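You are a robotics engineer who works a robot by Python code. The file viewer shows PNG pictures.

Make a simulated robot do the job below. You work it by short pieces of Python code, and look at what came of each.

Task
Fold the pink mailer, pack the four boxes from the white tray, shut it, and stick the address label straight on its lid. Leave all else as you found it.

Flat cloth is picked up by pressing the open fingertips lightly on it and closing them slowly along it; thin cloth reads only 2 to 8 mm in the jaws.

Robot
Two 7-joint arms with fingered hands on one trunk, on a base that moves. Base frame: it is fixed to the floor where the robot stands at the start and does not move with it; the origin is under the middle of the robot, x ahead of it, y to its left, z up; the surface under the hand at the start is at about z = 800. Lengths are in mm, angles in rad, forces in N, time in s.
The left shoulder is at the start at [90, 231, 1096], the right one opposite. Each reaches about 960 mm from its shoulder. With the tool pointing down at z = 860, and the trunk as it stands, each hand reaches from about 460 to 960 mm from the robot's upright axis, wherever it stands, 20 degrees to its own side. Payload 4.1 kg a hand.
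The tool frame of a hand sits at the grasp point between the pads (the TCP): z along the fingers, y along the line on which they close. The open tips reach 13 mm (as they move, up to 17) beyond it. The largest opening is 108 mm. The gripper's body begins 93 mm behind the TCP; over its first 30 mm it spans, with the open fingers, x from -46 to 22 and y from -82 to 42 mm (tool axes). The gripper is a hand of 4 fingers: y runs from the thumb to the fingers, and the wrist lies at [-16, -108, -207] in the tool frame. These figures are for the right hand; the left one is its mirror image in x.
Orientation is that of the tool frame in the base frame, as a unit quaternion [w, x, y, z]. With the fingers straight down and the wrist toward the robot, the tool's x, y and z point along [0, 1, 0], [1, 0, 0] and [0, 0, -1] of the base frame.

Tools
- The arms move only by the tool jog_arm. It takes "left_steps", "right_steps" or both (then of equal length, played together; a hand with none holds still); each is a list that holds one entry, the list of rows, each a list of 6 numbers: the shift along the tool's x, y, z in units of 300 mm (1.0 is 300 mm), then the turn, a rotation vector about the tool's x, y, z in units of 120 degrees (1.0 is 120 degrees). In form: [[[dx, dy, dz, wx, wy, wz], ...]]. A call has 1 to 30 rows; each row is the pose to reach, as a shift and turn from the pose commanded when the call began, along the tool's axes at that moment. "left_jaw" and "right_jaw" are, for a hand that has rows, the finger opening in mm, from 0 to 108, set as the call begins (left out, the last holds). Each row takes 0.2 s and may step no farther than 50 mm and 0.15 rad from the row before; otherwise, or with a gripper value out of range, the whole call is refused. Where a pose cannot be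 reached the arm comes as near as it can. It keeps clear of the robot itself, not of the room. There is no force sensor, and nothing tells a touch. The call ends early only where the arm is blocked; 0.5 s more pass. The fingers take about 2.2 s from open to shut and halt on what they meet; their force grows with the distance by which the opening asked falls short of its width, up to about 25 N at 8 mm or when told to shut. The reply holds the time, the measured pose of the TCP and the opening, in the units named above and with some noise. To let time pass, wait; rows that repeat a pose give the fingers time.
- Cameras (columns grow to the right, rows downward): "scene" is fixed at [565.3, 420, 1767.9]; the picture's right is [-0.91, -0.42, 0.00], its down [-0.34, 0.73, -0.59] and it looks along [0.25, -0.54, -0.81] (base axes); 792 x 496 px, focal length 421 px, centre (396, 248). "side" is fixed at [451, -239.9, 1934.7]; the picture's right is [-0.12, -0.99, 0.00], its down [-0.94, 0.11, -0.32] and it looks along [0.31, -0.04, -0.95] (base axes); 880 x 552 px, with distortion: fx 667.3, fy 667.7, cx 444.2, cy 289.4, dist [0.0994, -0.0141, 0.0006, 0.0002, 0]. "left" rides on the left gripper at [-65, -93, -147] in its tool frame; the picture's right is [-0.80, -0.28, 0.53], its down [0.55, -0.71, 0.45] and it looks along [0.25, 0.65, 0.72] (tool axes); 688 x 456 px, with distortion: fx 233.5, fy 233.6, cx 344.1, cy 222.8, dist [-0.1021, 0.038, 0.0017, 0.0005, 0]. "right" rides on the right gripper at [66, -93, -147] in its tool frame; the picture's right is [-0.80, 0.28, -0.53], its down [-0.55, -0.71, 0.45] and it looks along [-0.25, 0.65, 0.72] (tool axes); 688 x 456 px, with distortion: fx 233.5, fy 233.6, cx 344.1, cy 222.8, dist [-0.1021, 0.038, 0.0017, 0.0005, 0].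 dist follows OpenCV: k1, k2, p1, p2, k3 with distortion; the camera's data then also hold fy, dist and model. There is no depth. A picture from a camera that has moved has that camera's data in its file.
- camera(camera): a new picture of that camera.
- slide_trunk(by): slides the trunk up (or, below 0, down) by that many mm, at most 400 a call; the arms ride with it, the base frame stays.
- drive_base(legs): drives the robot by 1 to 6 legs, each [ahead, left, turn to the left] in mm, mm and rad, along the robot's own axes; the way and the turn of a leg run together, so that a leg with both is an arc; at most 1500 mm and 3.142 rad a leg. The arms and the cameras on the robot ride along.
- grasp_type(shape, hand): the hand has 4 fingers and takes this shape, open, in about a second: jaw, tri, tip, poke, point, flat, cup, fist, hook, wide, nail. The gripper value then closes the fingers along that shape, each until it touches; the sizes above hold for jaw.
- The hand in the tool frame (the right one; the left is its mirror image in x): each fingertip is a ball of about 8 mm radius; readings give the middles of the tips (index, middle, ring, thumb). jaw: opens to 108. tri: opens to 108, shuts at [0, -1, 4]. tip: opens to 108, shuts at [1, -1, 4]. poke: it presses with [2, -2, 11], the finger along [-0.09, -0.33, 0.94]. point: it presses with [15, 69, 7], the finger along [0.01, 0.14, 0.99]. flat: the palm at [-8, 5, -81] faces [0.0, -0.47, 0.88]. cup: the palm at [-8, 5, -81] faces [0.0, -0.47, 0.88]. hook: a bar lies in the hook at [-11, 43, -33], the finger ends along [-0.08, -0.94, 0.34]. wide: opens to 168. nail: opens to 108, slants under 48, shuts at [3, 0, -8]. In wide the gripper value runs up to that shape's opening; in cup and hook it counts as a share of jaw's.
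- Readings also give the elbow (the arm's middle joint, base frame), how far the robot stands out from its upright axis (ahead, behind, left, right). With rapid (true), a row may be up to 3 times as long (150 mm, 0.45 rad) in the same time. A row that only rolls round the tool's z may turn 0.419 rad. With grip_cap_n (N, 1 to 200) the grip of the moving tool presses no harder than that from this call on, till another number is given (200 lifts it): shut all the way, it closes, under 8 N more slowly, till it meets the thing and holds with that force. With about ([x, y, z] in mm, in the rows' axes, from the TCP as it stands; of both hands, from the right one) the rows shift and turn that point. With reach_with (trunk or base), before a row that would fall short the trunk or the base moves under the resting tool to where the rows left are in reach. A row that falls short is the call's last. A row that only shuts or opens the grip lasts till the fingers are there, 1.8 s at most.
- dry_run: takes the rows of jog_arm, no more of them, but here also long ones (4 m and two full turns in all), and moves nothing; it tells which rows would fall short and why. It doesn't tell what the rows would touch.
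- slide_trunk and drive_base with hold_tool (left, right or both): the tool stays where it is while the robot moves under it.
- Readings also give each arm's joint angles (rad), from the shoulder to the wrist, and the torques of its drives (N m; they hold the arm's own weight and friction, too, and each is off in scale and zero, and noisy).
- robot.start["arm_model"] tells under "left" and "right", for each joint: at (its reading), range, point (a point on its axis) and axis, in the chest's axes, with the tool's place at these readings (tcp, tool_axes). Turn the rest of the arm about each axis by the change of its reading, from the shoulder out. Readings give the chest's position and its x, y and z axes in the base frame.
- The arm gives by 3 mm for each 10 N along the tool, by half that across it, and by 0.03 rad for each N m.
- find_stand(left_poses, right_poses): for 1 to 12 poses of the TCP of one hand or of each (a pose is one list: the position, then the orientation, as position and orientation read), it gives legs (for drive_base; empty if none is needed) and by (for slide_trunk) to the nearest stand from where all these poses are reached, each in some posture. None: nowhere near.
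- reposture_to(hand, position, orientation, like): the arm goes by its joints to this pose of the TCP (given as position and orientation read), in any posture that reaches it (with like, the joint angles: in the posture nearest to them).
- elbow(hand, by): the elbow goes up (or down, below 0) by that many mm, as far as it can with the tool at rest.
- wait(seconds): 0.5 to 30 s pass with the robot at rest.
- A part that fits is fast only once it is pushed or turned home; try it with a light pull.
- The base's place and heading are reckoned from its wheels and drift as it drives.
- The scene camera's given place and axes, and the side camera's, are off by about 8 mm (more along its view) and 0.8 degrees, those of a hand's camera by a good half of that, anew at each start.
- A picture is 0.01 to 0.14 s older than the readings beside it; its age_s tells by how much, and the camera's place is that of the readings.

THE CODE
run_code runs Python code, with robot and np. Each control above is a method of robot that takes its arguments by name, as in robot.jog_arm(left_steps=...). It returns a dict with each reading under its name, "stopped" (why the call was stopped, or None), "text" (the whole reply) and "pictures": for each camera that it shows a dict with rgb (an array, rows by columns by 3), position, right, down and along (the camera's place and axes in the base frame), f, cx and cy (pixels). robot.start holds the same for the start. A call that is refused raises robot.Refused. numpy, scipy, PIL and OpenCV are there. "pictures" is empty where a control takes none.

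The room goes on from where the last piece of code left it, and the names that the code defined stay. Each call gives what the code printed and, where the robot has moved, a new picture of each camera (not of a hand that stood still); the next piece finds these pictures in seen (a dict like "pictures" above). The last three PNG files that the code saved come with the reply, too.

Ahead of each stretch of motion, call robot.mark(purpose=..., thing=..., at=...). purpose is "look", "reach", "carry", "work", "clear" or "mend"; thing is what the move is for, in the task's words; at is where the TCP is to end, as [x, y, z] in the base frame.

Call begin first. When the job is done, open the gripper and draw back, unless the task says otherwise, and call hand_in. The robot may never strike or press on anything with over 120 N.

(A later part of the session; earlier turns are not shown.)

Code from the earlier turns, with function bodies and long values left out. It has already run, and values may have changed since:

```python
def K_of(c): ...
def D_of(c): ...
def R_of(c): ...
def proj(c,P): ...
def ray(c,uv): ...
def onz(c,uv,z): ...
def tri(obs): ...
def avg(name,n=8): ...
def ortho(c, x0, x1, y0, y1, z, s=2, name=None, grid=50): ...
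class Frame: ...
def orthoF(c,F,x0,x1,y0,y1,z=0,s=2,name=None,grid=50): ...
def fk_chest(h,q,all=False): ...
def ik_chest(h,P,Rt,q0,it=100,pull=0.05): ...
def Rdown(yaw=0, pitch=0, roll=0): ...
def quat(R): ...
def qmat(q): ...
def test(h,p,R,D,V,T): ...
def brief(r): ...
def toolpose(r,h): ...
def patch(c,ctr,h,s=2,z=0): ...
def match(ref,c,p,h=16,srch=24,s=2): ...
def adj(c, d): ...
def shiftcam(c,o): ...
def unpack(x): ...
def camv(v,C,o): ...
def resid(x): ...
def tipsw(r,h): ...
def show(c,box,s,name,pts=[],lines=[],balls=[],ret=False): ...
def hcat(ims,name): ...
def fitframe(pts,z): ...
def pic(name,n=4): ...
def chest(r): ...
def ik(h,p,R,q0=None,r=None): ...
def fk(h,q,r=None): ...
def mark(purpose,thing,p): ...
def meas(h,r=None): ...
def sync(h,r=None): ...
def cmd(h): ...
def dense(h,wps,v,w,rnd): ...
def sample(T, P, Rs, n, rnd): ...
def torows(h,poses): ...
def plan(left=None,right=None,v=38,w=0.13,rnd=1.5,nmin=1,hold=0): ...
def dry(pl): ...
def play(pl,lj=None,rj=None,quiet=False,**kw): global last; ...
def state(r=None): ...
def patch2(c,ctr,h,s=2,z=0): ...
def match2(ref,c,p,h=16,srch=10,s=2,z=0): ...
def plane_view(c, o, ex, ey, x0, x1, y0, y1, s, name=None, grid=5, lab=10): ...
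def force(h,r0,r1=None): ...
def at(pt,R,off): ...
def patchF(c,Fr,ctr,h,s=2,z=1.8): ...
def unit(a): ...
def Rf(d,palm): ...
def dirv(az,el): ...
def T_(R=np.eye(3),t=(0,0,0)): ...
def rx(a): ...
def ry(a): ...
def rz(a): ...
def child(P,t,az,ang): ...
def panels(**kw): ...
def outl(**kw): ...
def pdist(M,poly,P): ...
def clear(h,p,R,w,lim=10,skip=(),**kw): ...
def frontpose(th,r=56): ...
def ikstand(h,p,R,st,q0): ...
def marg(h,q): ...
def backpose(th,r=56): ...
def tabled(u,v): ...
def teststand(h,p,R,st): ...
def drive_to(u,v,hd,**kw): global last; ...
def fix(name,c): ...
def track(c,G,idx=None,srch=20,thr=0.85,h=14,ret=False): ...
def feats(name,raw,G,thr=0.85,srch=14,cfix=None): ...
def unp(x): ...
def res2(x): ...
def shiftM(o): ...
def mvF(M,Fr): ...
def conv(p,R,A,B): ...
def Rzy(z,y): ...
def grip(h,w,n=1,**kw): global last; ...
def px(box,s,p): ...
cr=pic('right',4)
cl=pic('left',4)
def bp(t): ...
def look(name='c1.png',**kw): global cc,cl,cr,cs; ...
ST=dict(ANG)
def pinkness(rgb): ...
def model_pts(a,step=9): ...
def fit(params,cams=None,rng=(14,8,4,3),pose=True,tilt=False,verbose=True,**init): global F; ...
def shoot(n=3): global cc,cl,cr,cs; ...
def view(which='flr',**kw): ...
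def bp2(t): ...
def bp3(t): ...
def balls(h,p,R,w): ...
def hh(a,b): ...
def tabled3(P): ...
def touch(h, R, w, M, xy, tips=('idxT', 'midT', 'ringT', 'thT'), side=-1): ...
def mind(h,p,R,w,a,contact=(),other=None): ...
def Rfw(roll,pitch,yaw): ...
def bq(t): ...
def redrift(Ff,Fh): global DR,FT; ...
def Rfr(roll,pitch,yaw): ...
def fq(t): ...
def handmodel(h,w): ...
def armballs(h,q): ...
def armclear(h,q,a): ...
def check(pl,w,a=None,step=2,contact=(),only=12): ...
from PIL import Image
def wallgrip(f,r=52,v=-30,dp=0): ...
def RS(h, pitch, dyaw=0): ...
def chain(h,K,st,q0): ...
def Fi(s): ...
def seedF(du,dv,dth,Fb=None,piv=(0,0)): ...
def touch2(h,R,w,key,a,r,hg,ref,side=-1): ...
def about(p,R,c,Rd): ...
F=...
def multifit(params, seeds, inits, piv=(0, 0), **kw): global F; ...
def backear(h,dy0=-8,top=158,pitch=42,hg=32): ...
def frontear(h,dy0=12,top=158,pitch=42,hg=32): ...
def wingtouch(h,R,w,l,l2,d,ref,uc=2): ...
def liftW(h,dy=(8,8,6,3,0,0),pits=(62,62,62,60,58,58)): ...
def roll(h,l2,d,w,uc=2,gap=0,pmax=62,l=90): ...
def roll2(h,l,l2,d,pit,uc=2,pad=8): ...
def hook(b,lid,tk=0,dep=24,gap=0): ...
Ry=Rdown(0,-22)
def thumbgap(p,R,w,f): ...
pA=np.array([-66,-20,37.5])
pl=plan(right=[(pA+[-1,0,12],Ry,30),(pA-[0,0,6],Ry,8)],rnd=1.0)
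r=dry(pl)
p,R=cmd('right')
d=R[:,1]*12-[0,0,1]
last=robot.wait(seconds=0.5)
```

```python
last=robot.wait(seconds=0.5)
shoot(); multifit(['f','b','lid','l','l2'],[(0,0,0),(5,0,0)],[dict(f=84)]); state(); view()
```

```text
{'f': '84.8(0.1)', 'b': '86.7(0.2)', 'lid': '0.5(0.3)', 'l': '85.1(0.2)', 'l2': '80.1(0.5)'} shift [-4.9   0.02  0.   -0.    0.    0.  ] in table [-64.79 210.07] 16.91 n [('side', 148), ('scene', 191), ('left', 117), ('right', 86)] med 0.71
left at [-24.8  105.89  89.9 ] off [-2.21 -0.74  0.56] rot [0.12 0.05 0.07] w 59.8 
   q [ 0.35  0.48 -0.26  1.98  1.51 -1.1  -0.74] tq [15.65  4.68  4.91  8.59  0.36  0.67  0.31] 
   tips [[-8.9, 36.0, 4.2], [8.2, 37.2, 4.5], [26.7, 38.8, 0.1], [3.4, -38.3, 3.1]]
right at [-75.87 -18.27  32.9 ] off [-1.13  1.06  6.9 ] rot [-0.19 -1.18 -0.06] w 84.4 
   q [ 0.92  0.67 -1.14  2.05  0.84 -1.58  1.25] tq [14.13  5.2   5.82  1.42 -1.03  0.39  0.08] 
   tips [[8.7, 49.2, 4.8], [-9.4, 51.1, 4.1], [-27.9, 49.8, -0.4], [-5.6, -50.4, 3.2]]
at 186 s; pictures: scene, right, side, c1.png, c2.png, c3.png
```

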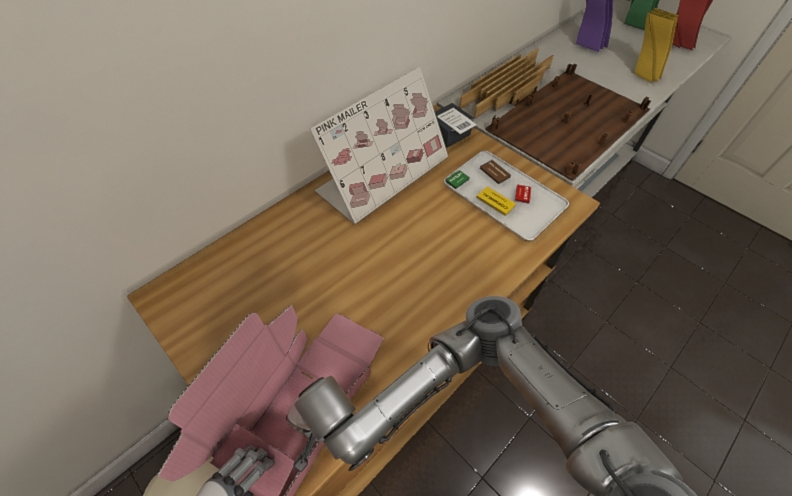

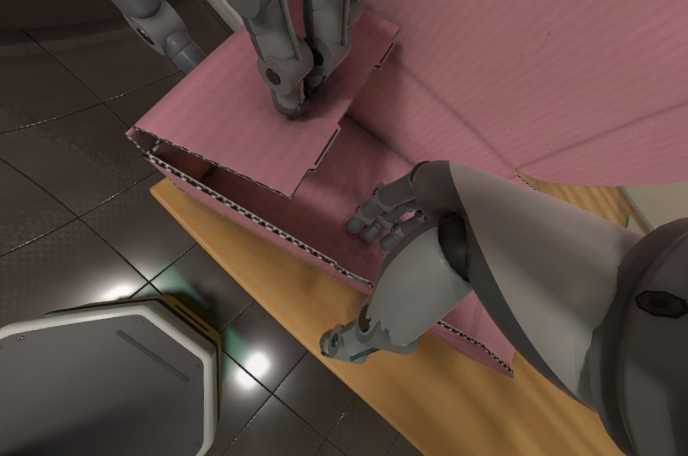

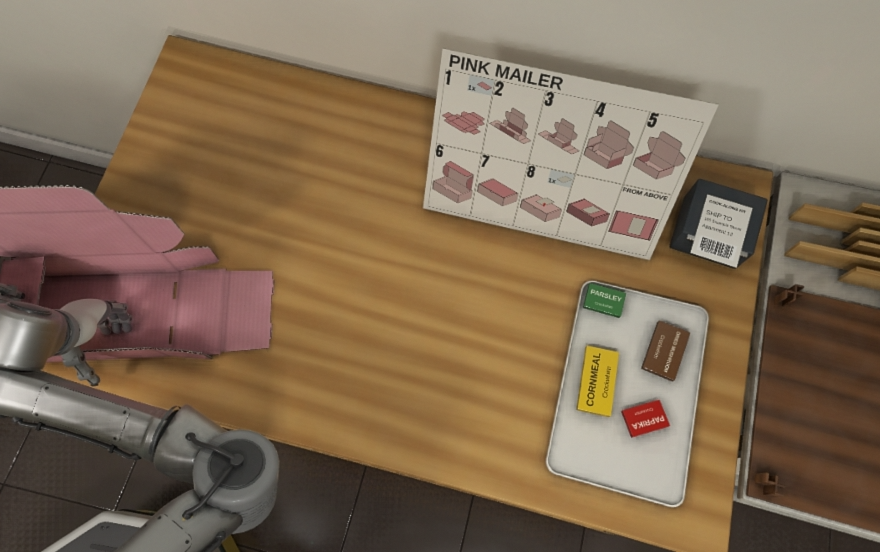

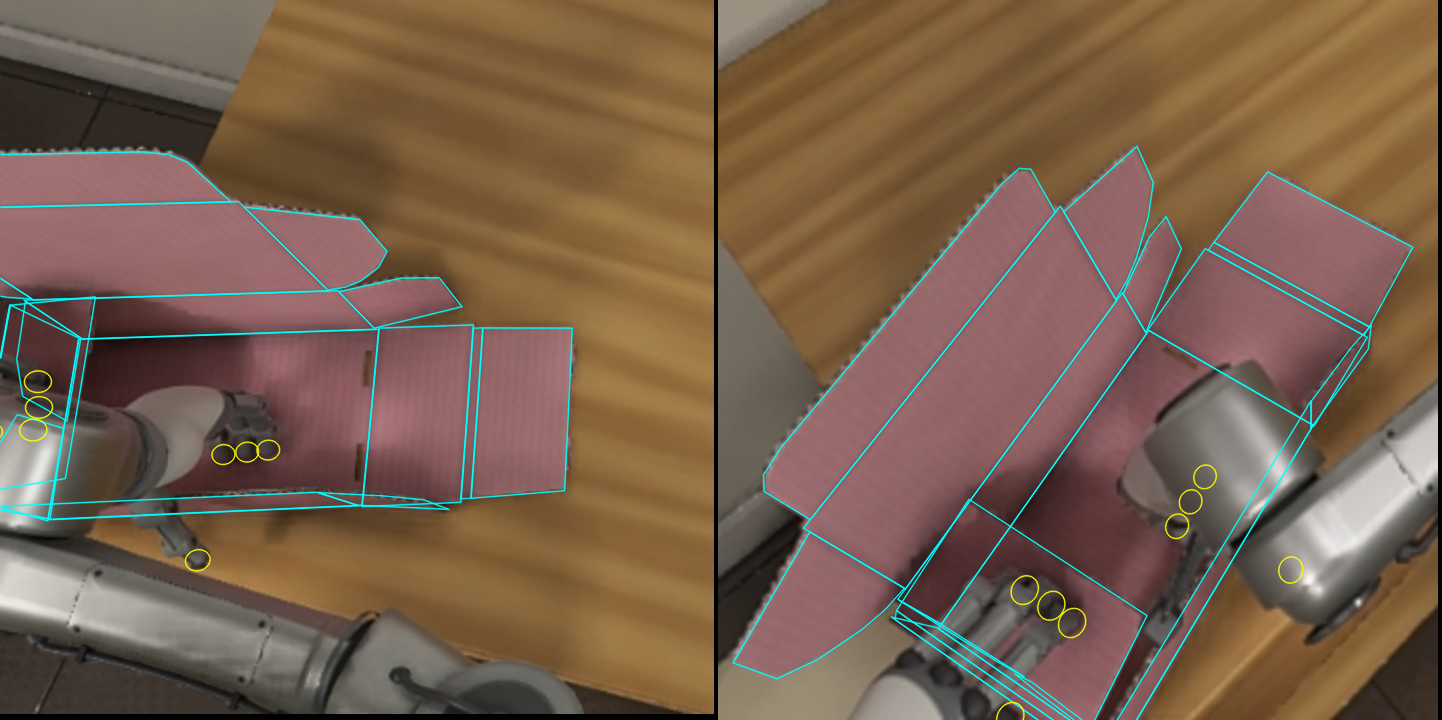

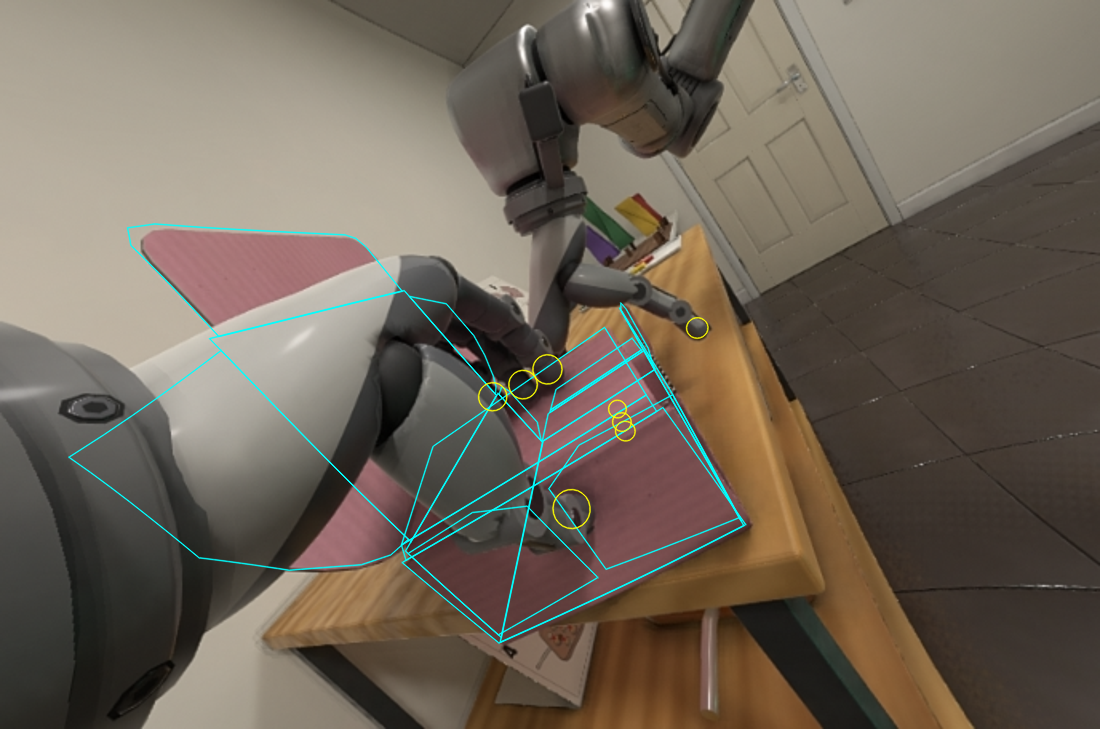

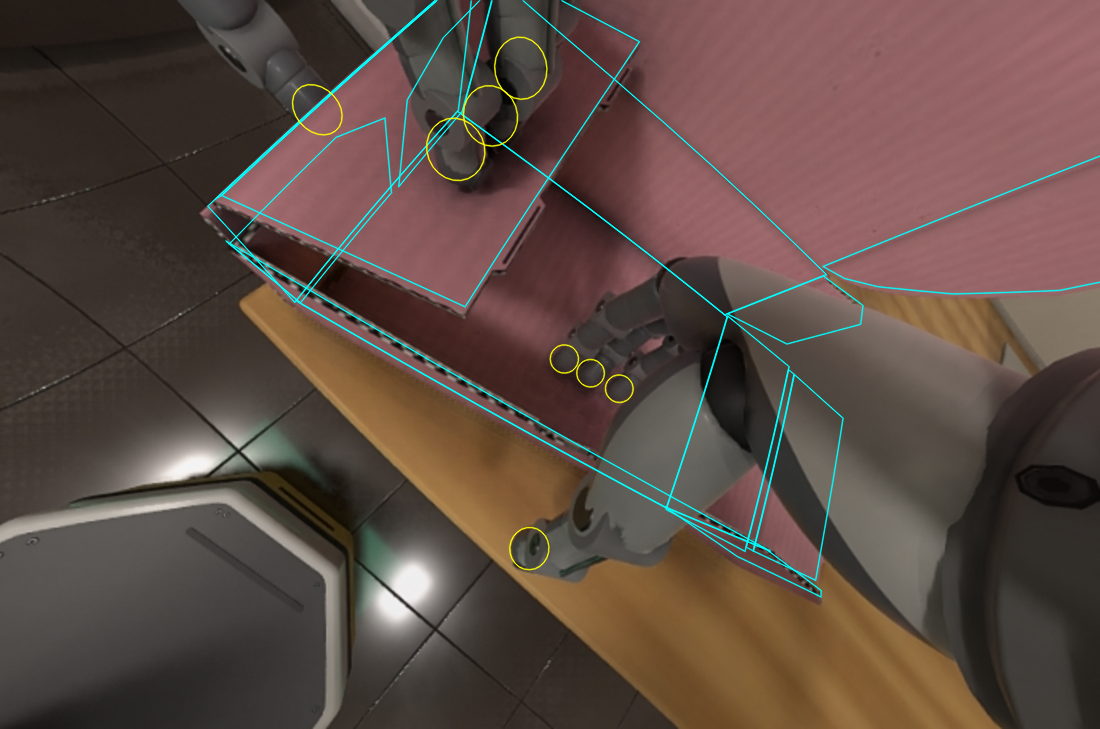

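```python
M=panels(**ST)['li'][0]; T=F.l(tipsw(last,'left')); print((np.linalg.inv(M)@np.c_[T,np.ones(4)].T).T.round(1))
rows=[]
for l,l2,d,pit in((87,81,47,36),(89,86,48,35),(89,95,49,33),(89,104,50,30),(89,112,51,27),(89,119,52,24),(89,123,53,21)):
    p,R,a,w,th=roll2('left',l,l2,d,pit,uc=-12); rows.append((p,R)); print(p.round(),w,th.round(),hh(balls('left',p,R,w),balls('right',*meas('right'),84)),clear('right',*meas('right'),84,lim=20,skip=('base','f','b'),**a))
mark('work','pink mailer left inner wall',rows[-1][0])
play({'left':rows},quiet=True)
shoot(); multifit(['f','b','l','l2'],[(0,0,0)],[dict(l=l_,l2=e_,fl=90,bl=90) for l_,e_ in ((89,122),(89,110),(90,98))]); state(); view()
```

```text
[[ 51.5  34.3 -10.4   1. ]
 [ 53.   17.2 -10.4   1. ]
 [ 53.2  -1.3 -15.    1. ]
 [-17.3  20.9  17.2   1. ]]
[-22. 107.  86.] 56.0 [-18. 134.  62.] (66, 'midT', 'idx1') ['idxT-table 3']
[-22. 102.  80.] 60.0 [-18. 132.  55.] (60, 'mid3', 'idx1') ['idxT-table 3']
[-22. 101.  72.] 61.0 [-18. 132.  49.] (56, 'mid2', 'idx1') ['idxT-table 3']
[-22.  99.  66.] 60.0 [-18. 131.  44.] (53, 'mid2', 'idx1') ['idxT-table 3']
[-22.  99.  60.] 58.0 [-18. 131.  41.] (52, 'mid2', 'idx1') ['idxT-table 3']
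[-22.  99.  56.] 56.0 [-18. 131.  38.] (51, 'mid2', 'idx1') ['idxT-table 3']
[-22.  99.  54.] 54.0 [-18. 131.  38.] (51, 'mid2', 'idx1') ['idxT-table 3']
{'f': '85.0(0.1)', 'b': '86.5(0.0)', 'l': '90.7(0.2)', 'l2': '117.5(0.3)'} shift [-0.34  0.06 -0.01 -0.   -0.   -0.  ] in table [-65.14 210.04] 16.9 n [('side', 150), ('scene', 181), ('left', 147), ('right', 80)] med 0.7
left at [-21.58  99.01  55.2 ] off [0.09 0.29 1.53] rot [-0.09 -0.02  0.25] w 60.4 
   q [ 0.43  0.5  -0.42  1.99  1.24 -1.18 -0.53] tq [15.01  5.89  5.11  7.5  -0.31  0.52  0.26] 
   tips [[-8.6, 38.5, 3.8], [10.0, 37.6, 3.9], [26.7, 38.8, 0.1], [3.4, -38.3, 3.1]]
right at [-72.59 -18.74  33.  ] off [1.81 0.67 7.  ] rot [-0.03 -1.67 -0.18] w 84.3 
   q [ 0.92  0.67 -1.14  2.05  0.83 -1.57  1.26] tq [12.58  4.8   3.94  2.63  0.28 -0.19 -0.06] 
   tips [[9.3, 52.7, 4.4], [-9.7, 50.2, 5.0], [-27.9, 49.8, -0.4], [-5.6, -50.4, 3.2]]
at 188 s; pictures: scene, left, side, c1.png, c2.png, c3.png
```

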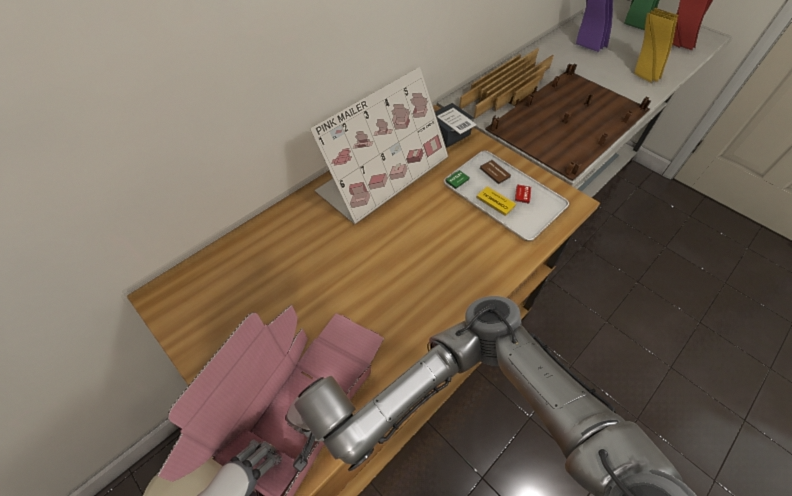

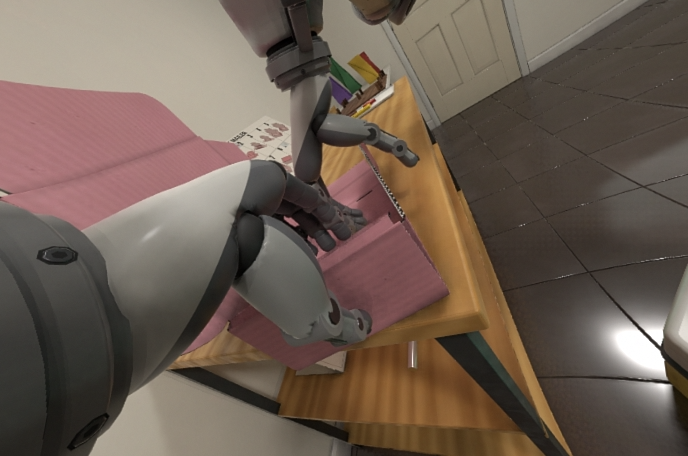

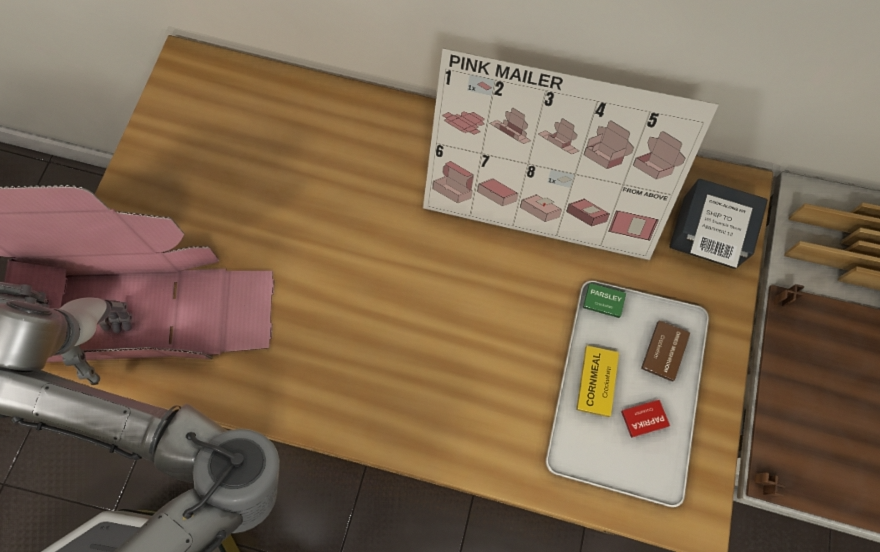

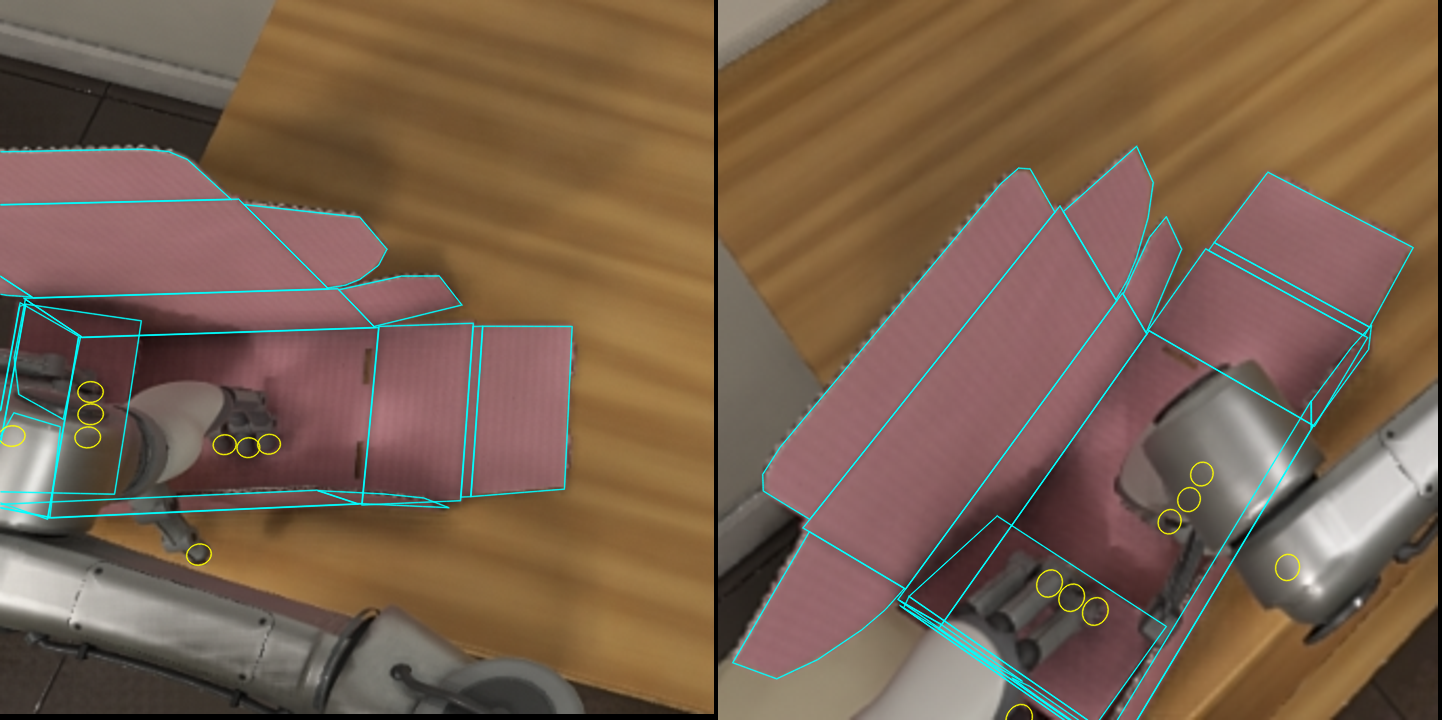

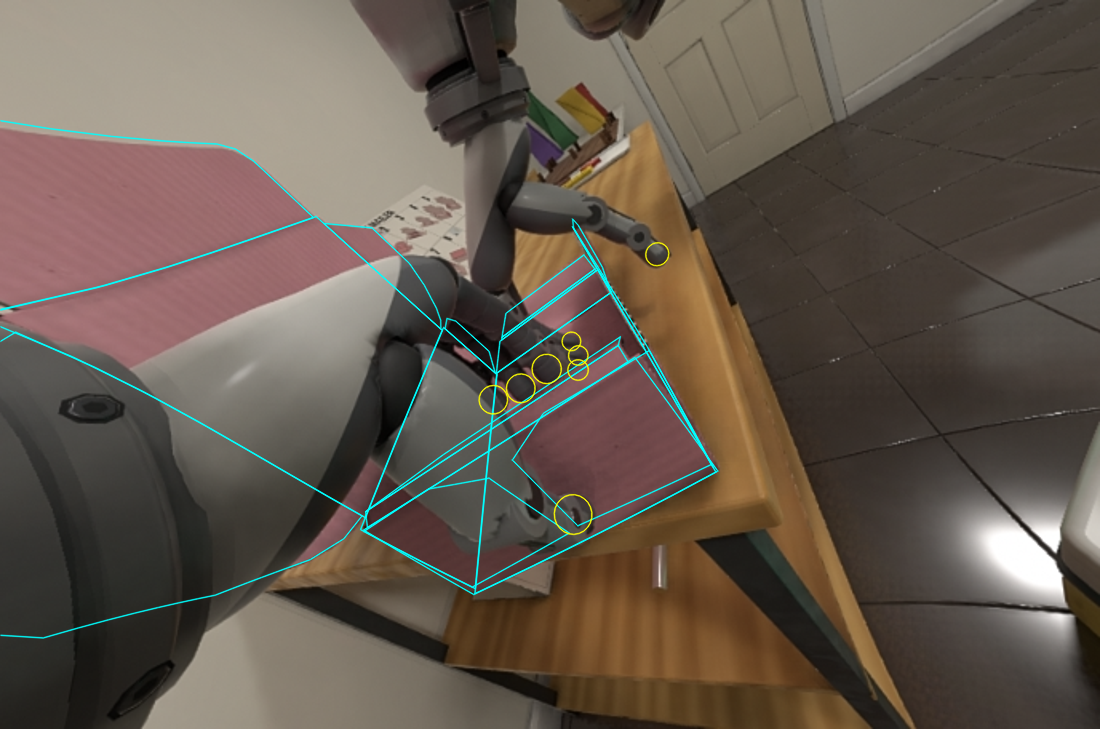

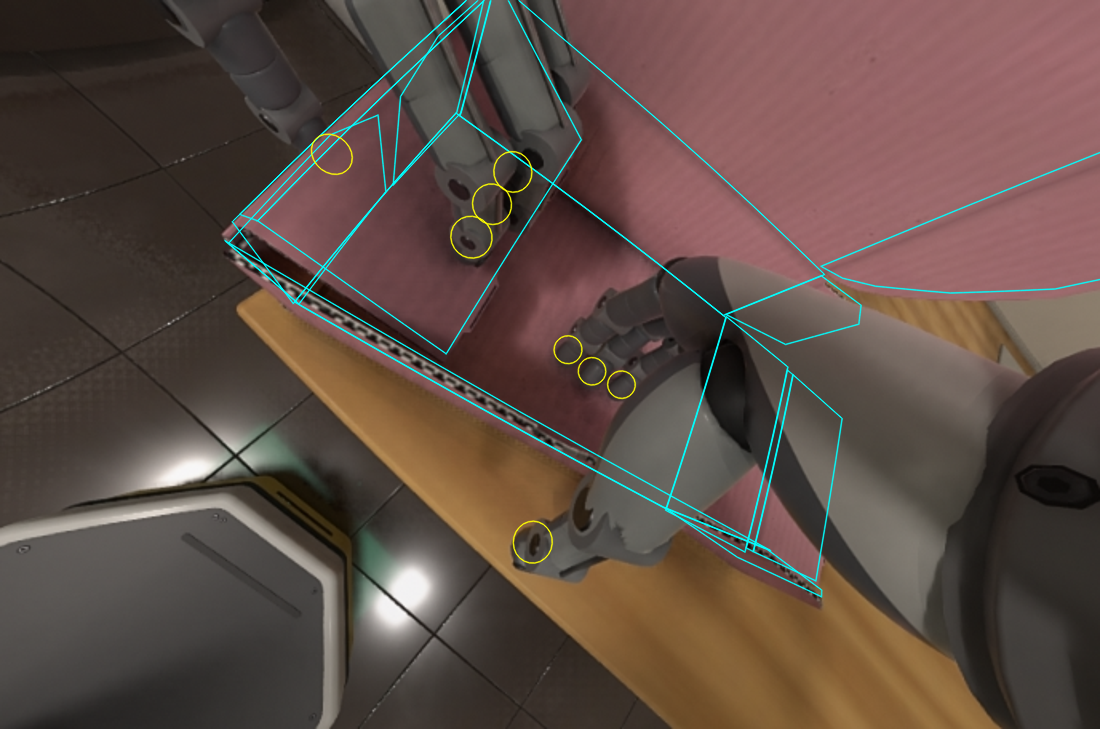

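```python
rows=[]
for l,l2,d,pit in((90,130,53,16),(90,142,53,10),(90,154,53,5),(90,166,53,2),(90,176,53,0)):
    p,R,a,w,th=roll2('left',l,l2,d,pit,uc=-12); rows.append((p,R)); print(p.round(),w,th.round())
rows+=[(np.array([-22,116.8,29.5]),RS('left',0))]*3
mark('work','pink mailer left inner wall',rows[-1][0])
play({'left':rows},lj=0,quiet=True)
shoot(); multifit(['f','b','l','l2'],[(0,0,0)],[dict(l=l_,l2=e_,fl=90,bl=90) for l_,e_ in ((90,178),(90,168))]); state(); view(); print(last['text'][:300])
```

```text
[-22.  99.  50.] 49.0 [-19. 130.  38.]
[-22. 101.  44.] 41.0 [-19. 130.  36.]
[-22. 105.  39.] 32.0 [-20. 129.  34.]
[-22. 110.  34.] 22.0 [-21. 129.  30.]
[-22. 114.  31.] 13.0 [-22. 129.  28.]
{'f': '83.9(0.1)', 'b': '87.0(0.0)', 'l': '89.2(0.5)', 'l2': '166.8(0.3)'} shift [ 1.32  0.21 -0.25 -0.    0.   -0.  ] in table [-63.94 210.62] 16.65 n [('side', 139), ('scene', 185), ('left', 93), ('right', 84)] med 0.69
left at [-23.81 115.61  29.6 ] off [ 0.01 -0.87  0.1 ] rot [0.1  0.35 0.2 ] w 49.2 
   q [ 0.56  0.52 -0.59  1.97  1.06 -1.41 -0.34] tq [17.6   5.31  6.34  7.43 -0.81  0.34  0.27] 
   tips [[-9.7, 38.0, 3.8], [9.0, 38.0, 3.6], [27.1, 34.6, 0.2], [0.6, -22.6, 3.5]]
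right at [-72.03 -19.04  32.7 ] off [3.59 0.91 6.7 ] rot [ 0.04 -1.76 -0.27] w 83.8 
   q [ 0.91  0.67 -1.14  2.04  0.82 -1.57  1.26] tq [12.03  4.87  3.83  3.67  1.   -0.71 -0.17] 
   tips [[8.4, 50.5, 3.7], [-10.3, 49.7, 3.8], [-27.9, 49.8, -0.4], [-5.6, -50.4, 3.2]]
time: 190.4
left_position: [837.8, 439.8, 829.6]
left_orientation: [-0.001, 0.999, -0.034, -0.003]
left_gripper_width: 49.2
left_shape: jaw
left_fingertips: [[-9.7, 38.0, 3.8], [9.0, 38.0, 3.6], [27.1, 34.6, 0.2], [0.6, -22.6, 3.5]]
left_joint angles: [0.564, 0.517, -0.59, 1.965, 1.058, -1.41, -0.33
at 192 s; pictures: scene, left, side, c1.png, c2.png, c3.png
```

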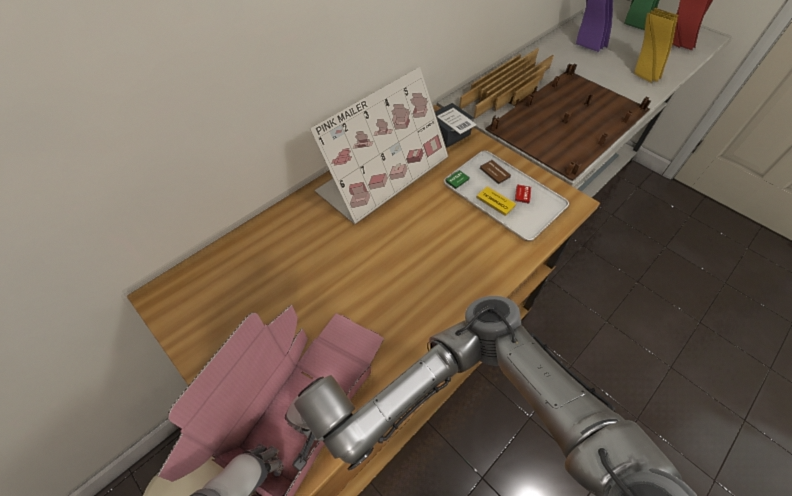

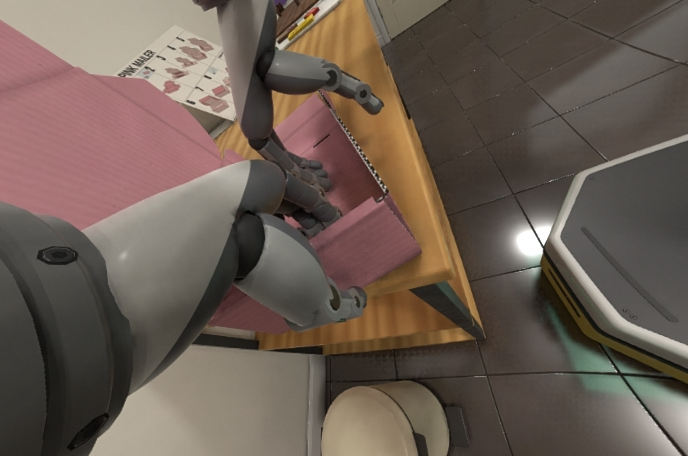

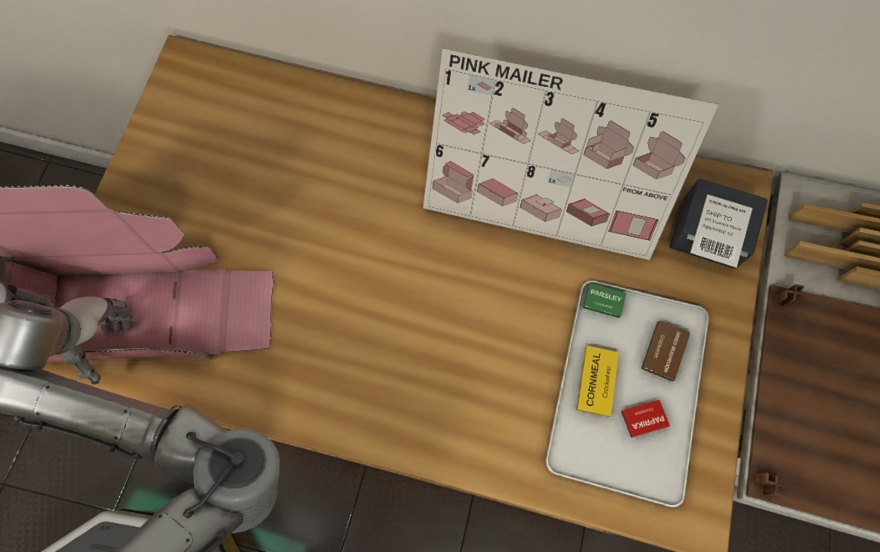

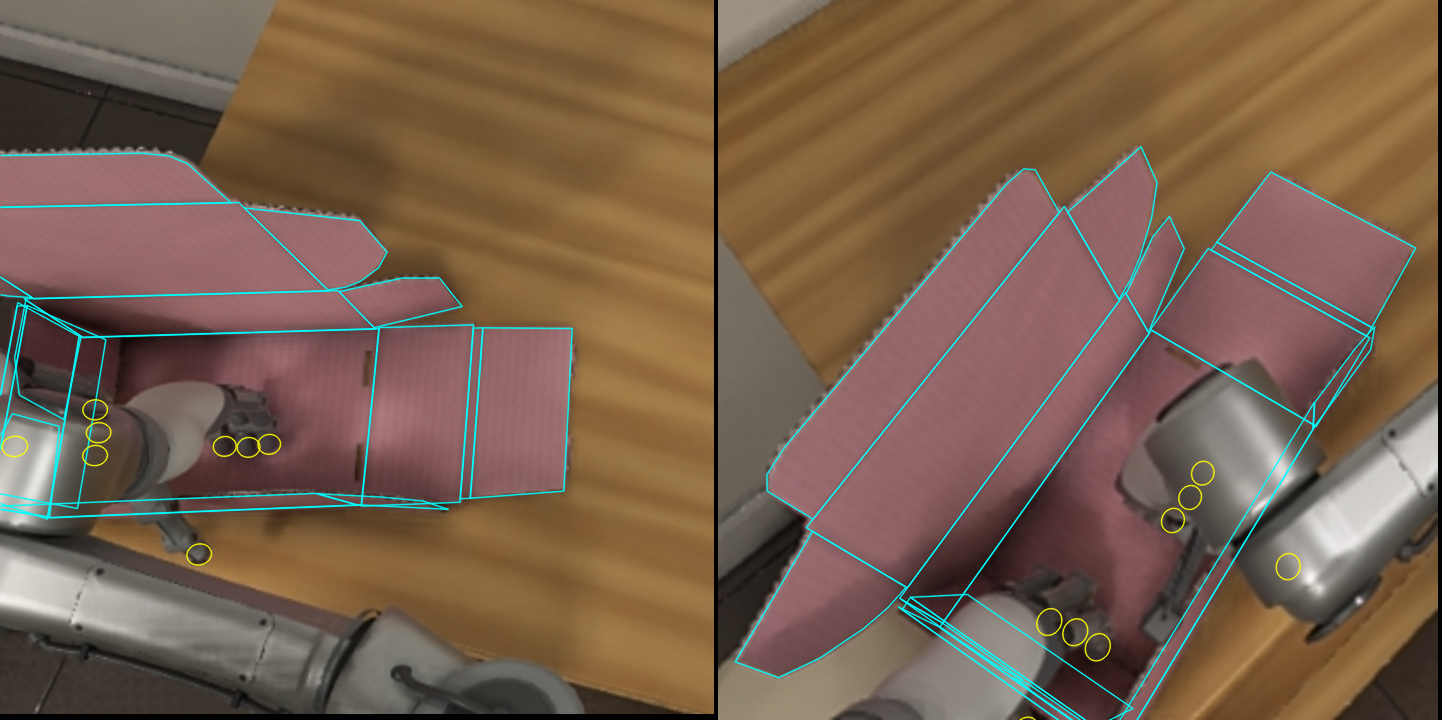

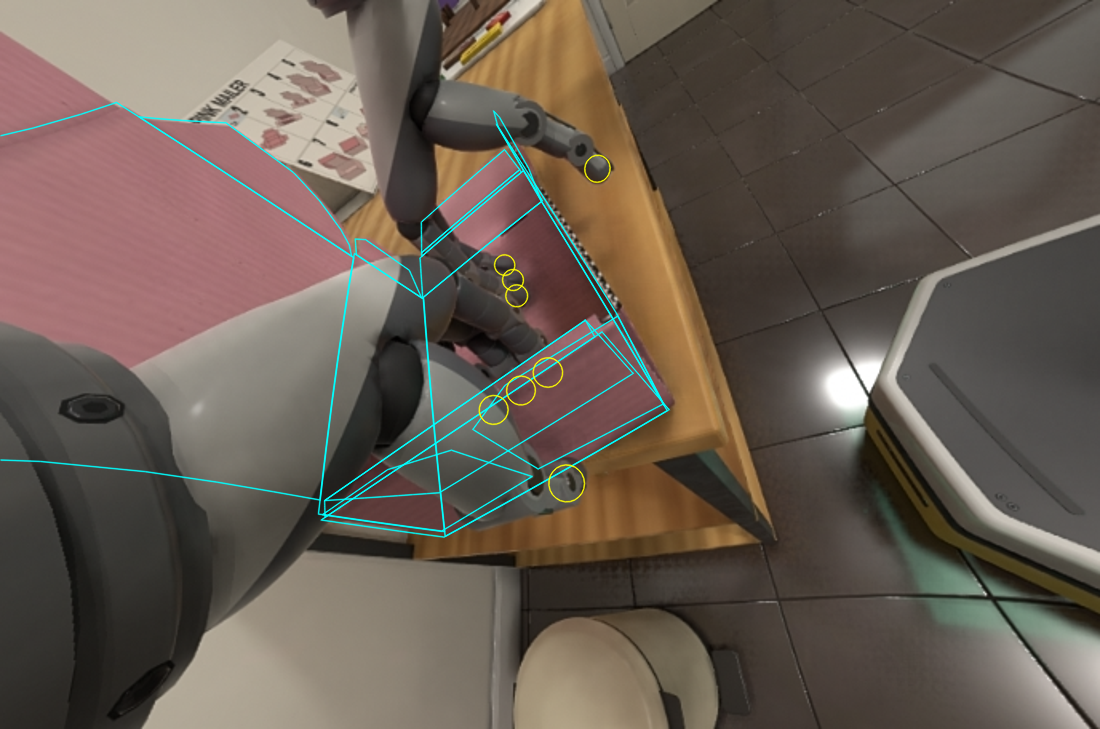

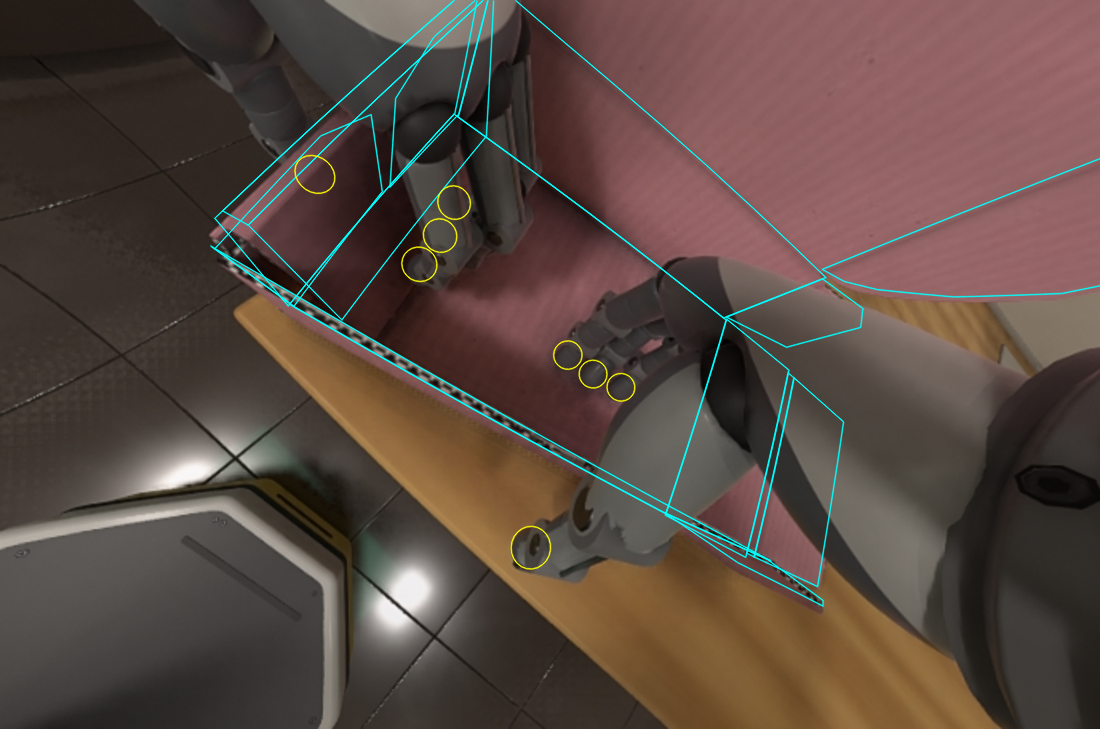

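```python
last=robot.wait(seconds=0.5)
shoot(); multifit(['f','b','l','l2'],[(0,0,0)],[dict(l=l_,l2=e_,fl=90,bl=90) for l_,e_ in ((90,178),(90,165),(88,155))]); state()
def zoom(c,box,s=4,g=1.0):
    return Image.fromarray(np.clip(c['rgb'].astype(float)*g,0,255).astype(np.uint8)).crop(box).resize((int((box[2]-box[0])*s),int((box[3]-box[1])*s)),Image.LANCZOS)
def side2(a,b,name):
    im=Image.new('RGB',(a.width+b.width,max(a.height,b.height))); im.paste(a,(0,0)); im.paste(b,(a.width,0)); im.save(name)
side2(zoom(cl,(240,170,440,350),4,1.5),zoom(cr,(110,40,360,240),3.6,1.8),'a.png')
```

```text
{'f': '84.2(0.1)', 'b': '86.8(0.0)', 'l': '90.3(0.5)', 'l2': '168.9(0.4)'} shift [-6.    0.92  1.14 -0.    0.   -0.  ] in table [-69.96 209.78] 17.79 n [('side', 142), ('scene', 179), ('left', 90), ('right', 73)] med 0.66
left at [-15.62 114.82  29.5 ] off [-0.09 -1.08 -0.  ] rot [0.11 0.35 0.2 ] w 38.3 
   q [ 0.56  0.52 -0.59  1.96  1.06 -1.41 -0.33] tq [17.85  4.96  6.77  7.65 -0.72  0.37  0.26] 
   tips [[-8.3, 32.7, 3.5], [10.4, 32.9, 4.1], [26.7, 33.6, -0.4], [0.9, -14.3, 1.5]]
right at [-67.19 -19.09  32.1 ] off [2.83 0.4  6.1 ] rot [-0.38 -1.51 -0.11] w 83.5 
   q [ 0.92  0.67 -1.14  2.04  0.83 -1.57  1.25] tq [13.1   4.6   3.92  3.18  0.41 -0.24  0.01] 
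   tips [[8.0, 48.1, 4.6], [-9.9, 49.3, 4.9], [-27.9, 49.8, -0.4], [-5.6, -50.4, 3.2]]
at 194 s; pictures: scene, left, side, a.png
```

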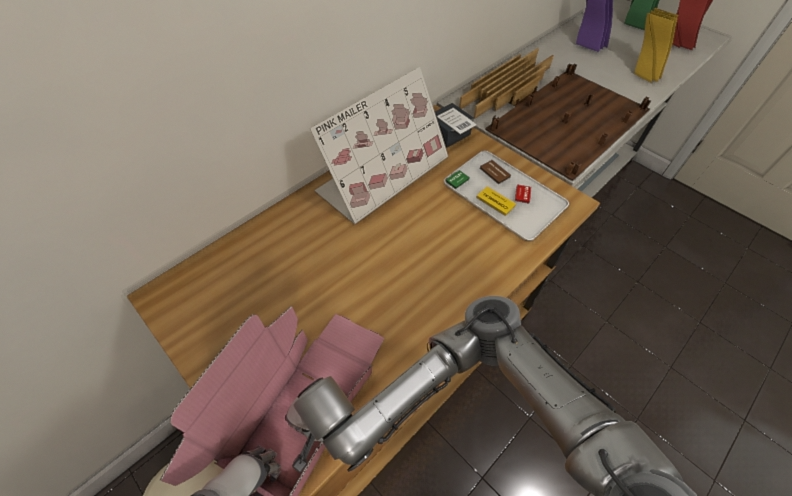

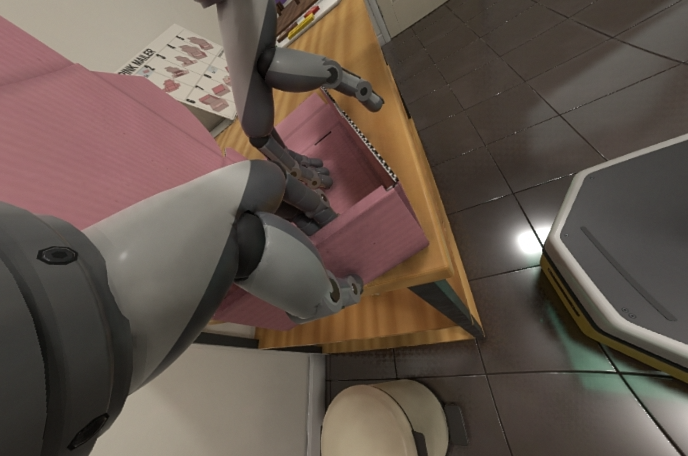

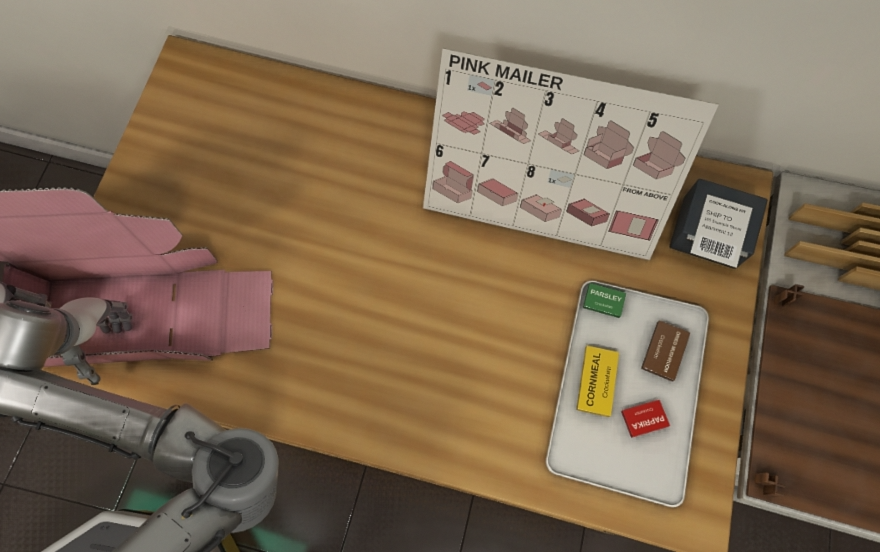

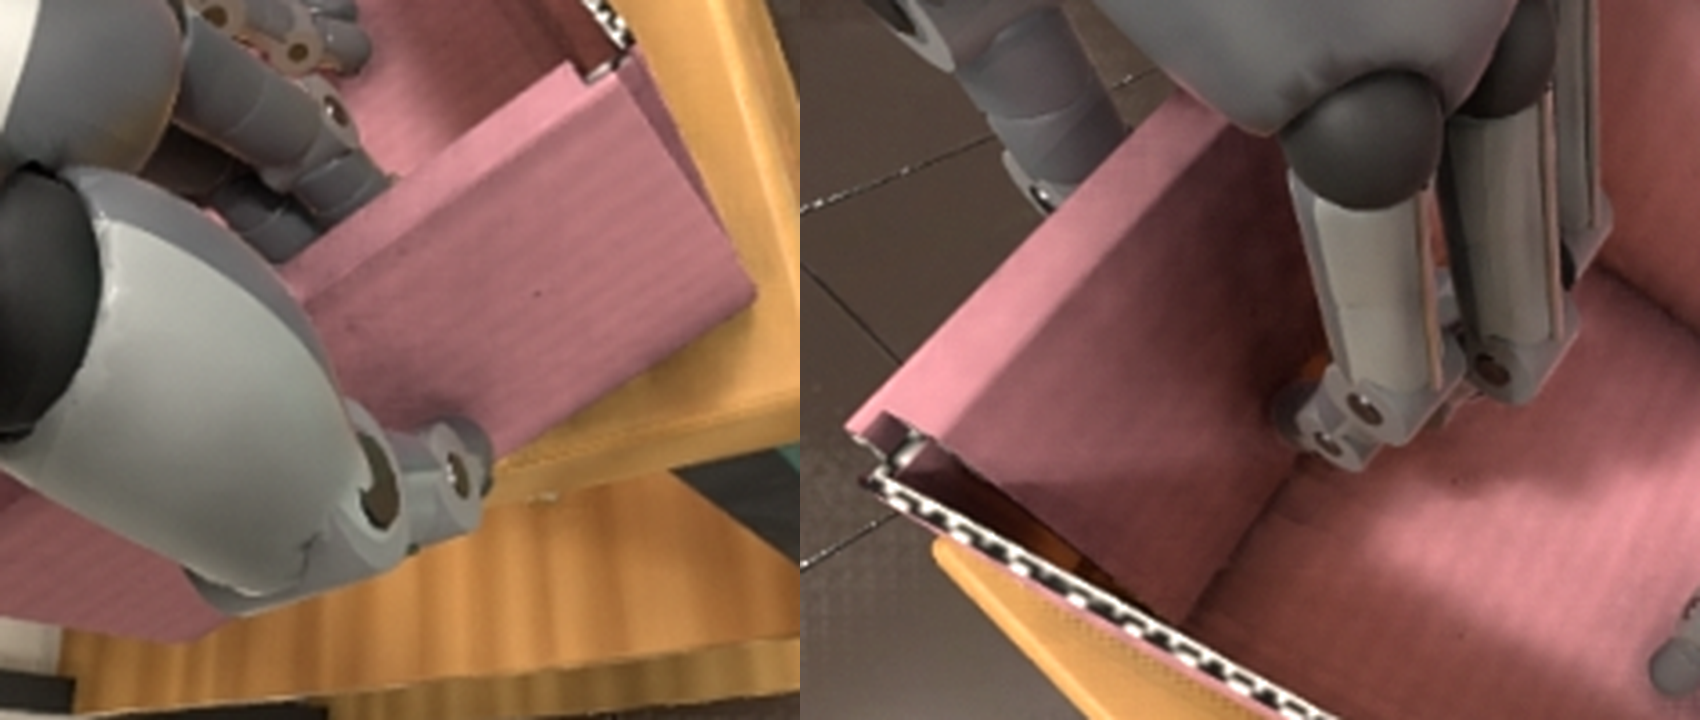

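```python
last=robot.wait(seconds=1.0)
shoot(); multifit(['f','b','l','l2'],[(0,0,0)],[dict(l=l_,l2=e_,fl=90,bl=90) for l_,e_ in ((90,181),(90,170))]); state()
print(F.l(tipsw(last,'left')))
side2(zoom(cl,(240,170,440,350),4,1.5),zoom(cr,(110,40,360,240),3.6,1.8),'a.png')
```

```text
{'f': '84.9(0.1)', 'b': '86.6(0.0)', 'l': '92.1(0.4)', 'l2': '170.9(0.3)'} shift [-1.18 -0.88  0.46 -0.    0.   -0.  ] in table [-70.81 208.58] 18.25 n [('side', 148), ('scene', 186), ('left', 98), ('right', 65)] med 0.7
left at [-13.21 118.03  29.2 ] off [ 0.19  1.14 -0.3 ] rot [0.23 0.35 0.2 ] w 26.1 
   q [ 0.56  0.52 -0.59  1.96  1.06 -1.41 -0.34] tq [19.15  1.24  5.81  8.83  0.4   1.82  0.31] 
   tips [[-8.3, 22.7, 3.7], [10.1, 23.3, 2.6], [28.1, 22.9, -1.0], [-0.4, -8.6, 2.0]]
right at [-66.92 -18.41  33.  ] off [ 2.07 -0.36  7.  ] rot [-0.26 -1.51 -0.3 ] w 84.6 
   q [ 0.92  0.67 -1.14  2.04  0.83 -1.57  1.26] tq [12.94  4.02  4.76  2.66  0.02  0.27  0.05] 
   tips [[8.9, 49.7, 5.1], [-9.6, 50.4, 5.2], [-27.9, 49.8, -0.4], [-5.6, -50.4, 3.2]]
[[-21.99  95.51  25.46]
 [ -3.59  94.54  26.45]
 [ 14.43  94.57  29.94]
 [-13.45 126.64  27.24]]
at 196 s; pictures: scene, left, side, a.png
```

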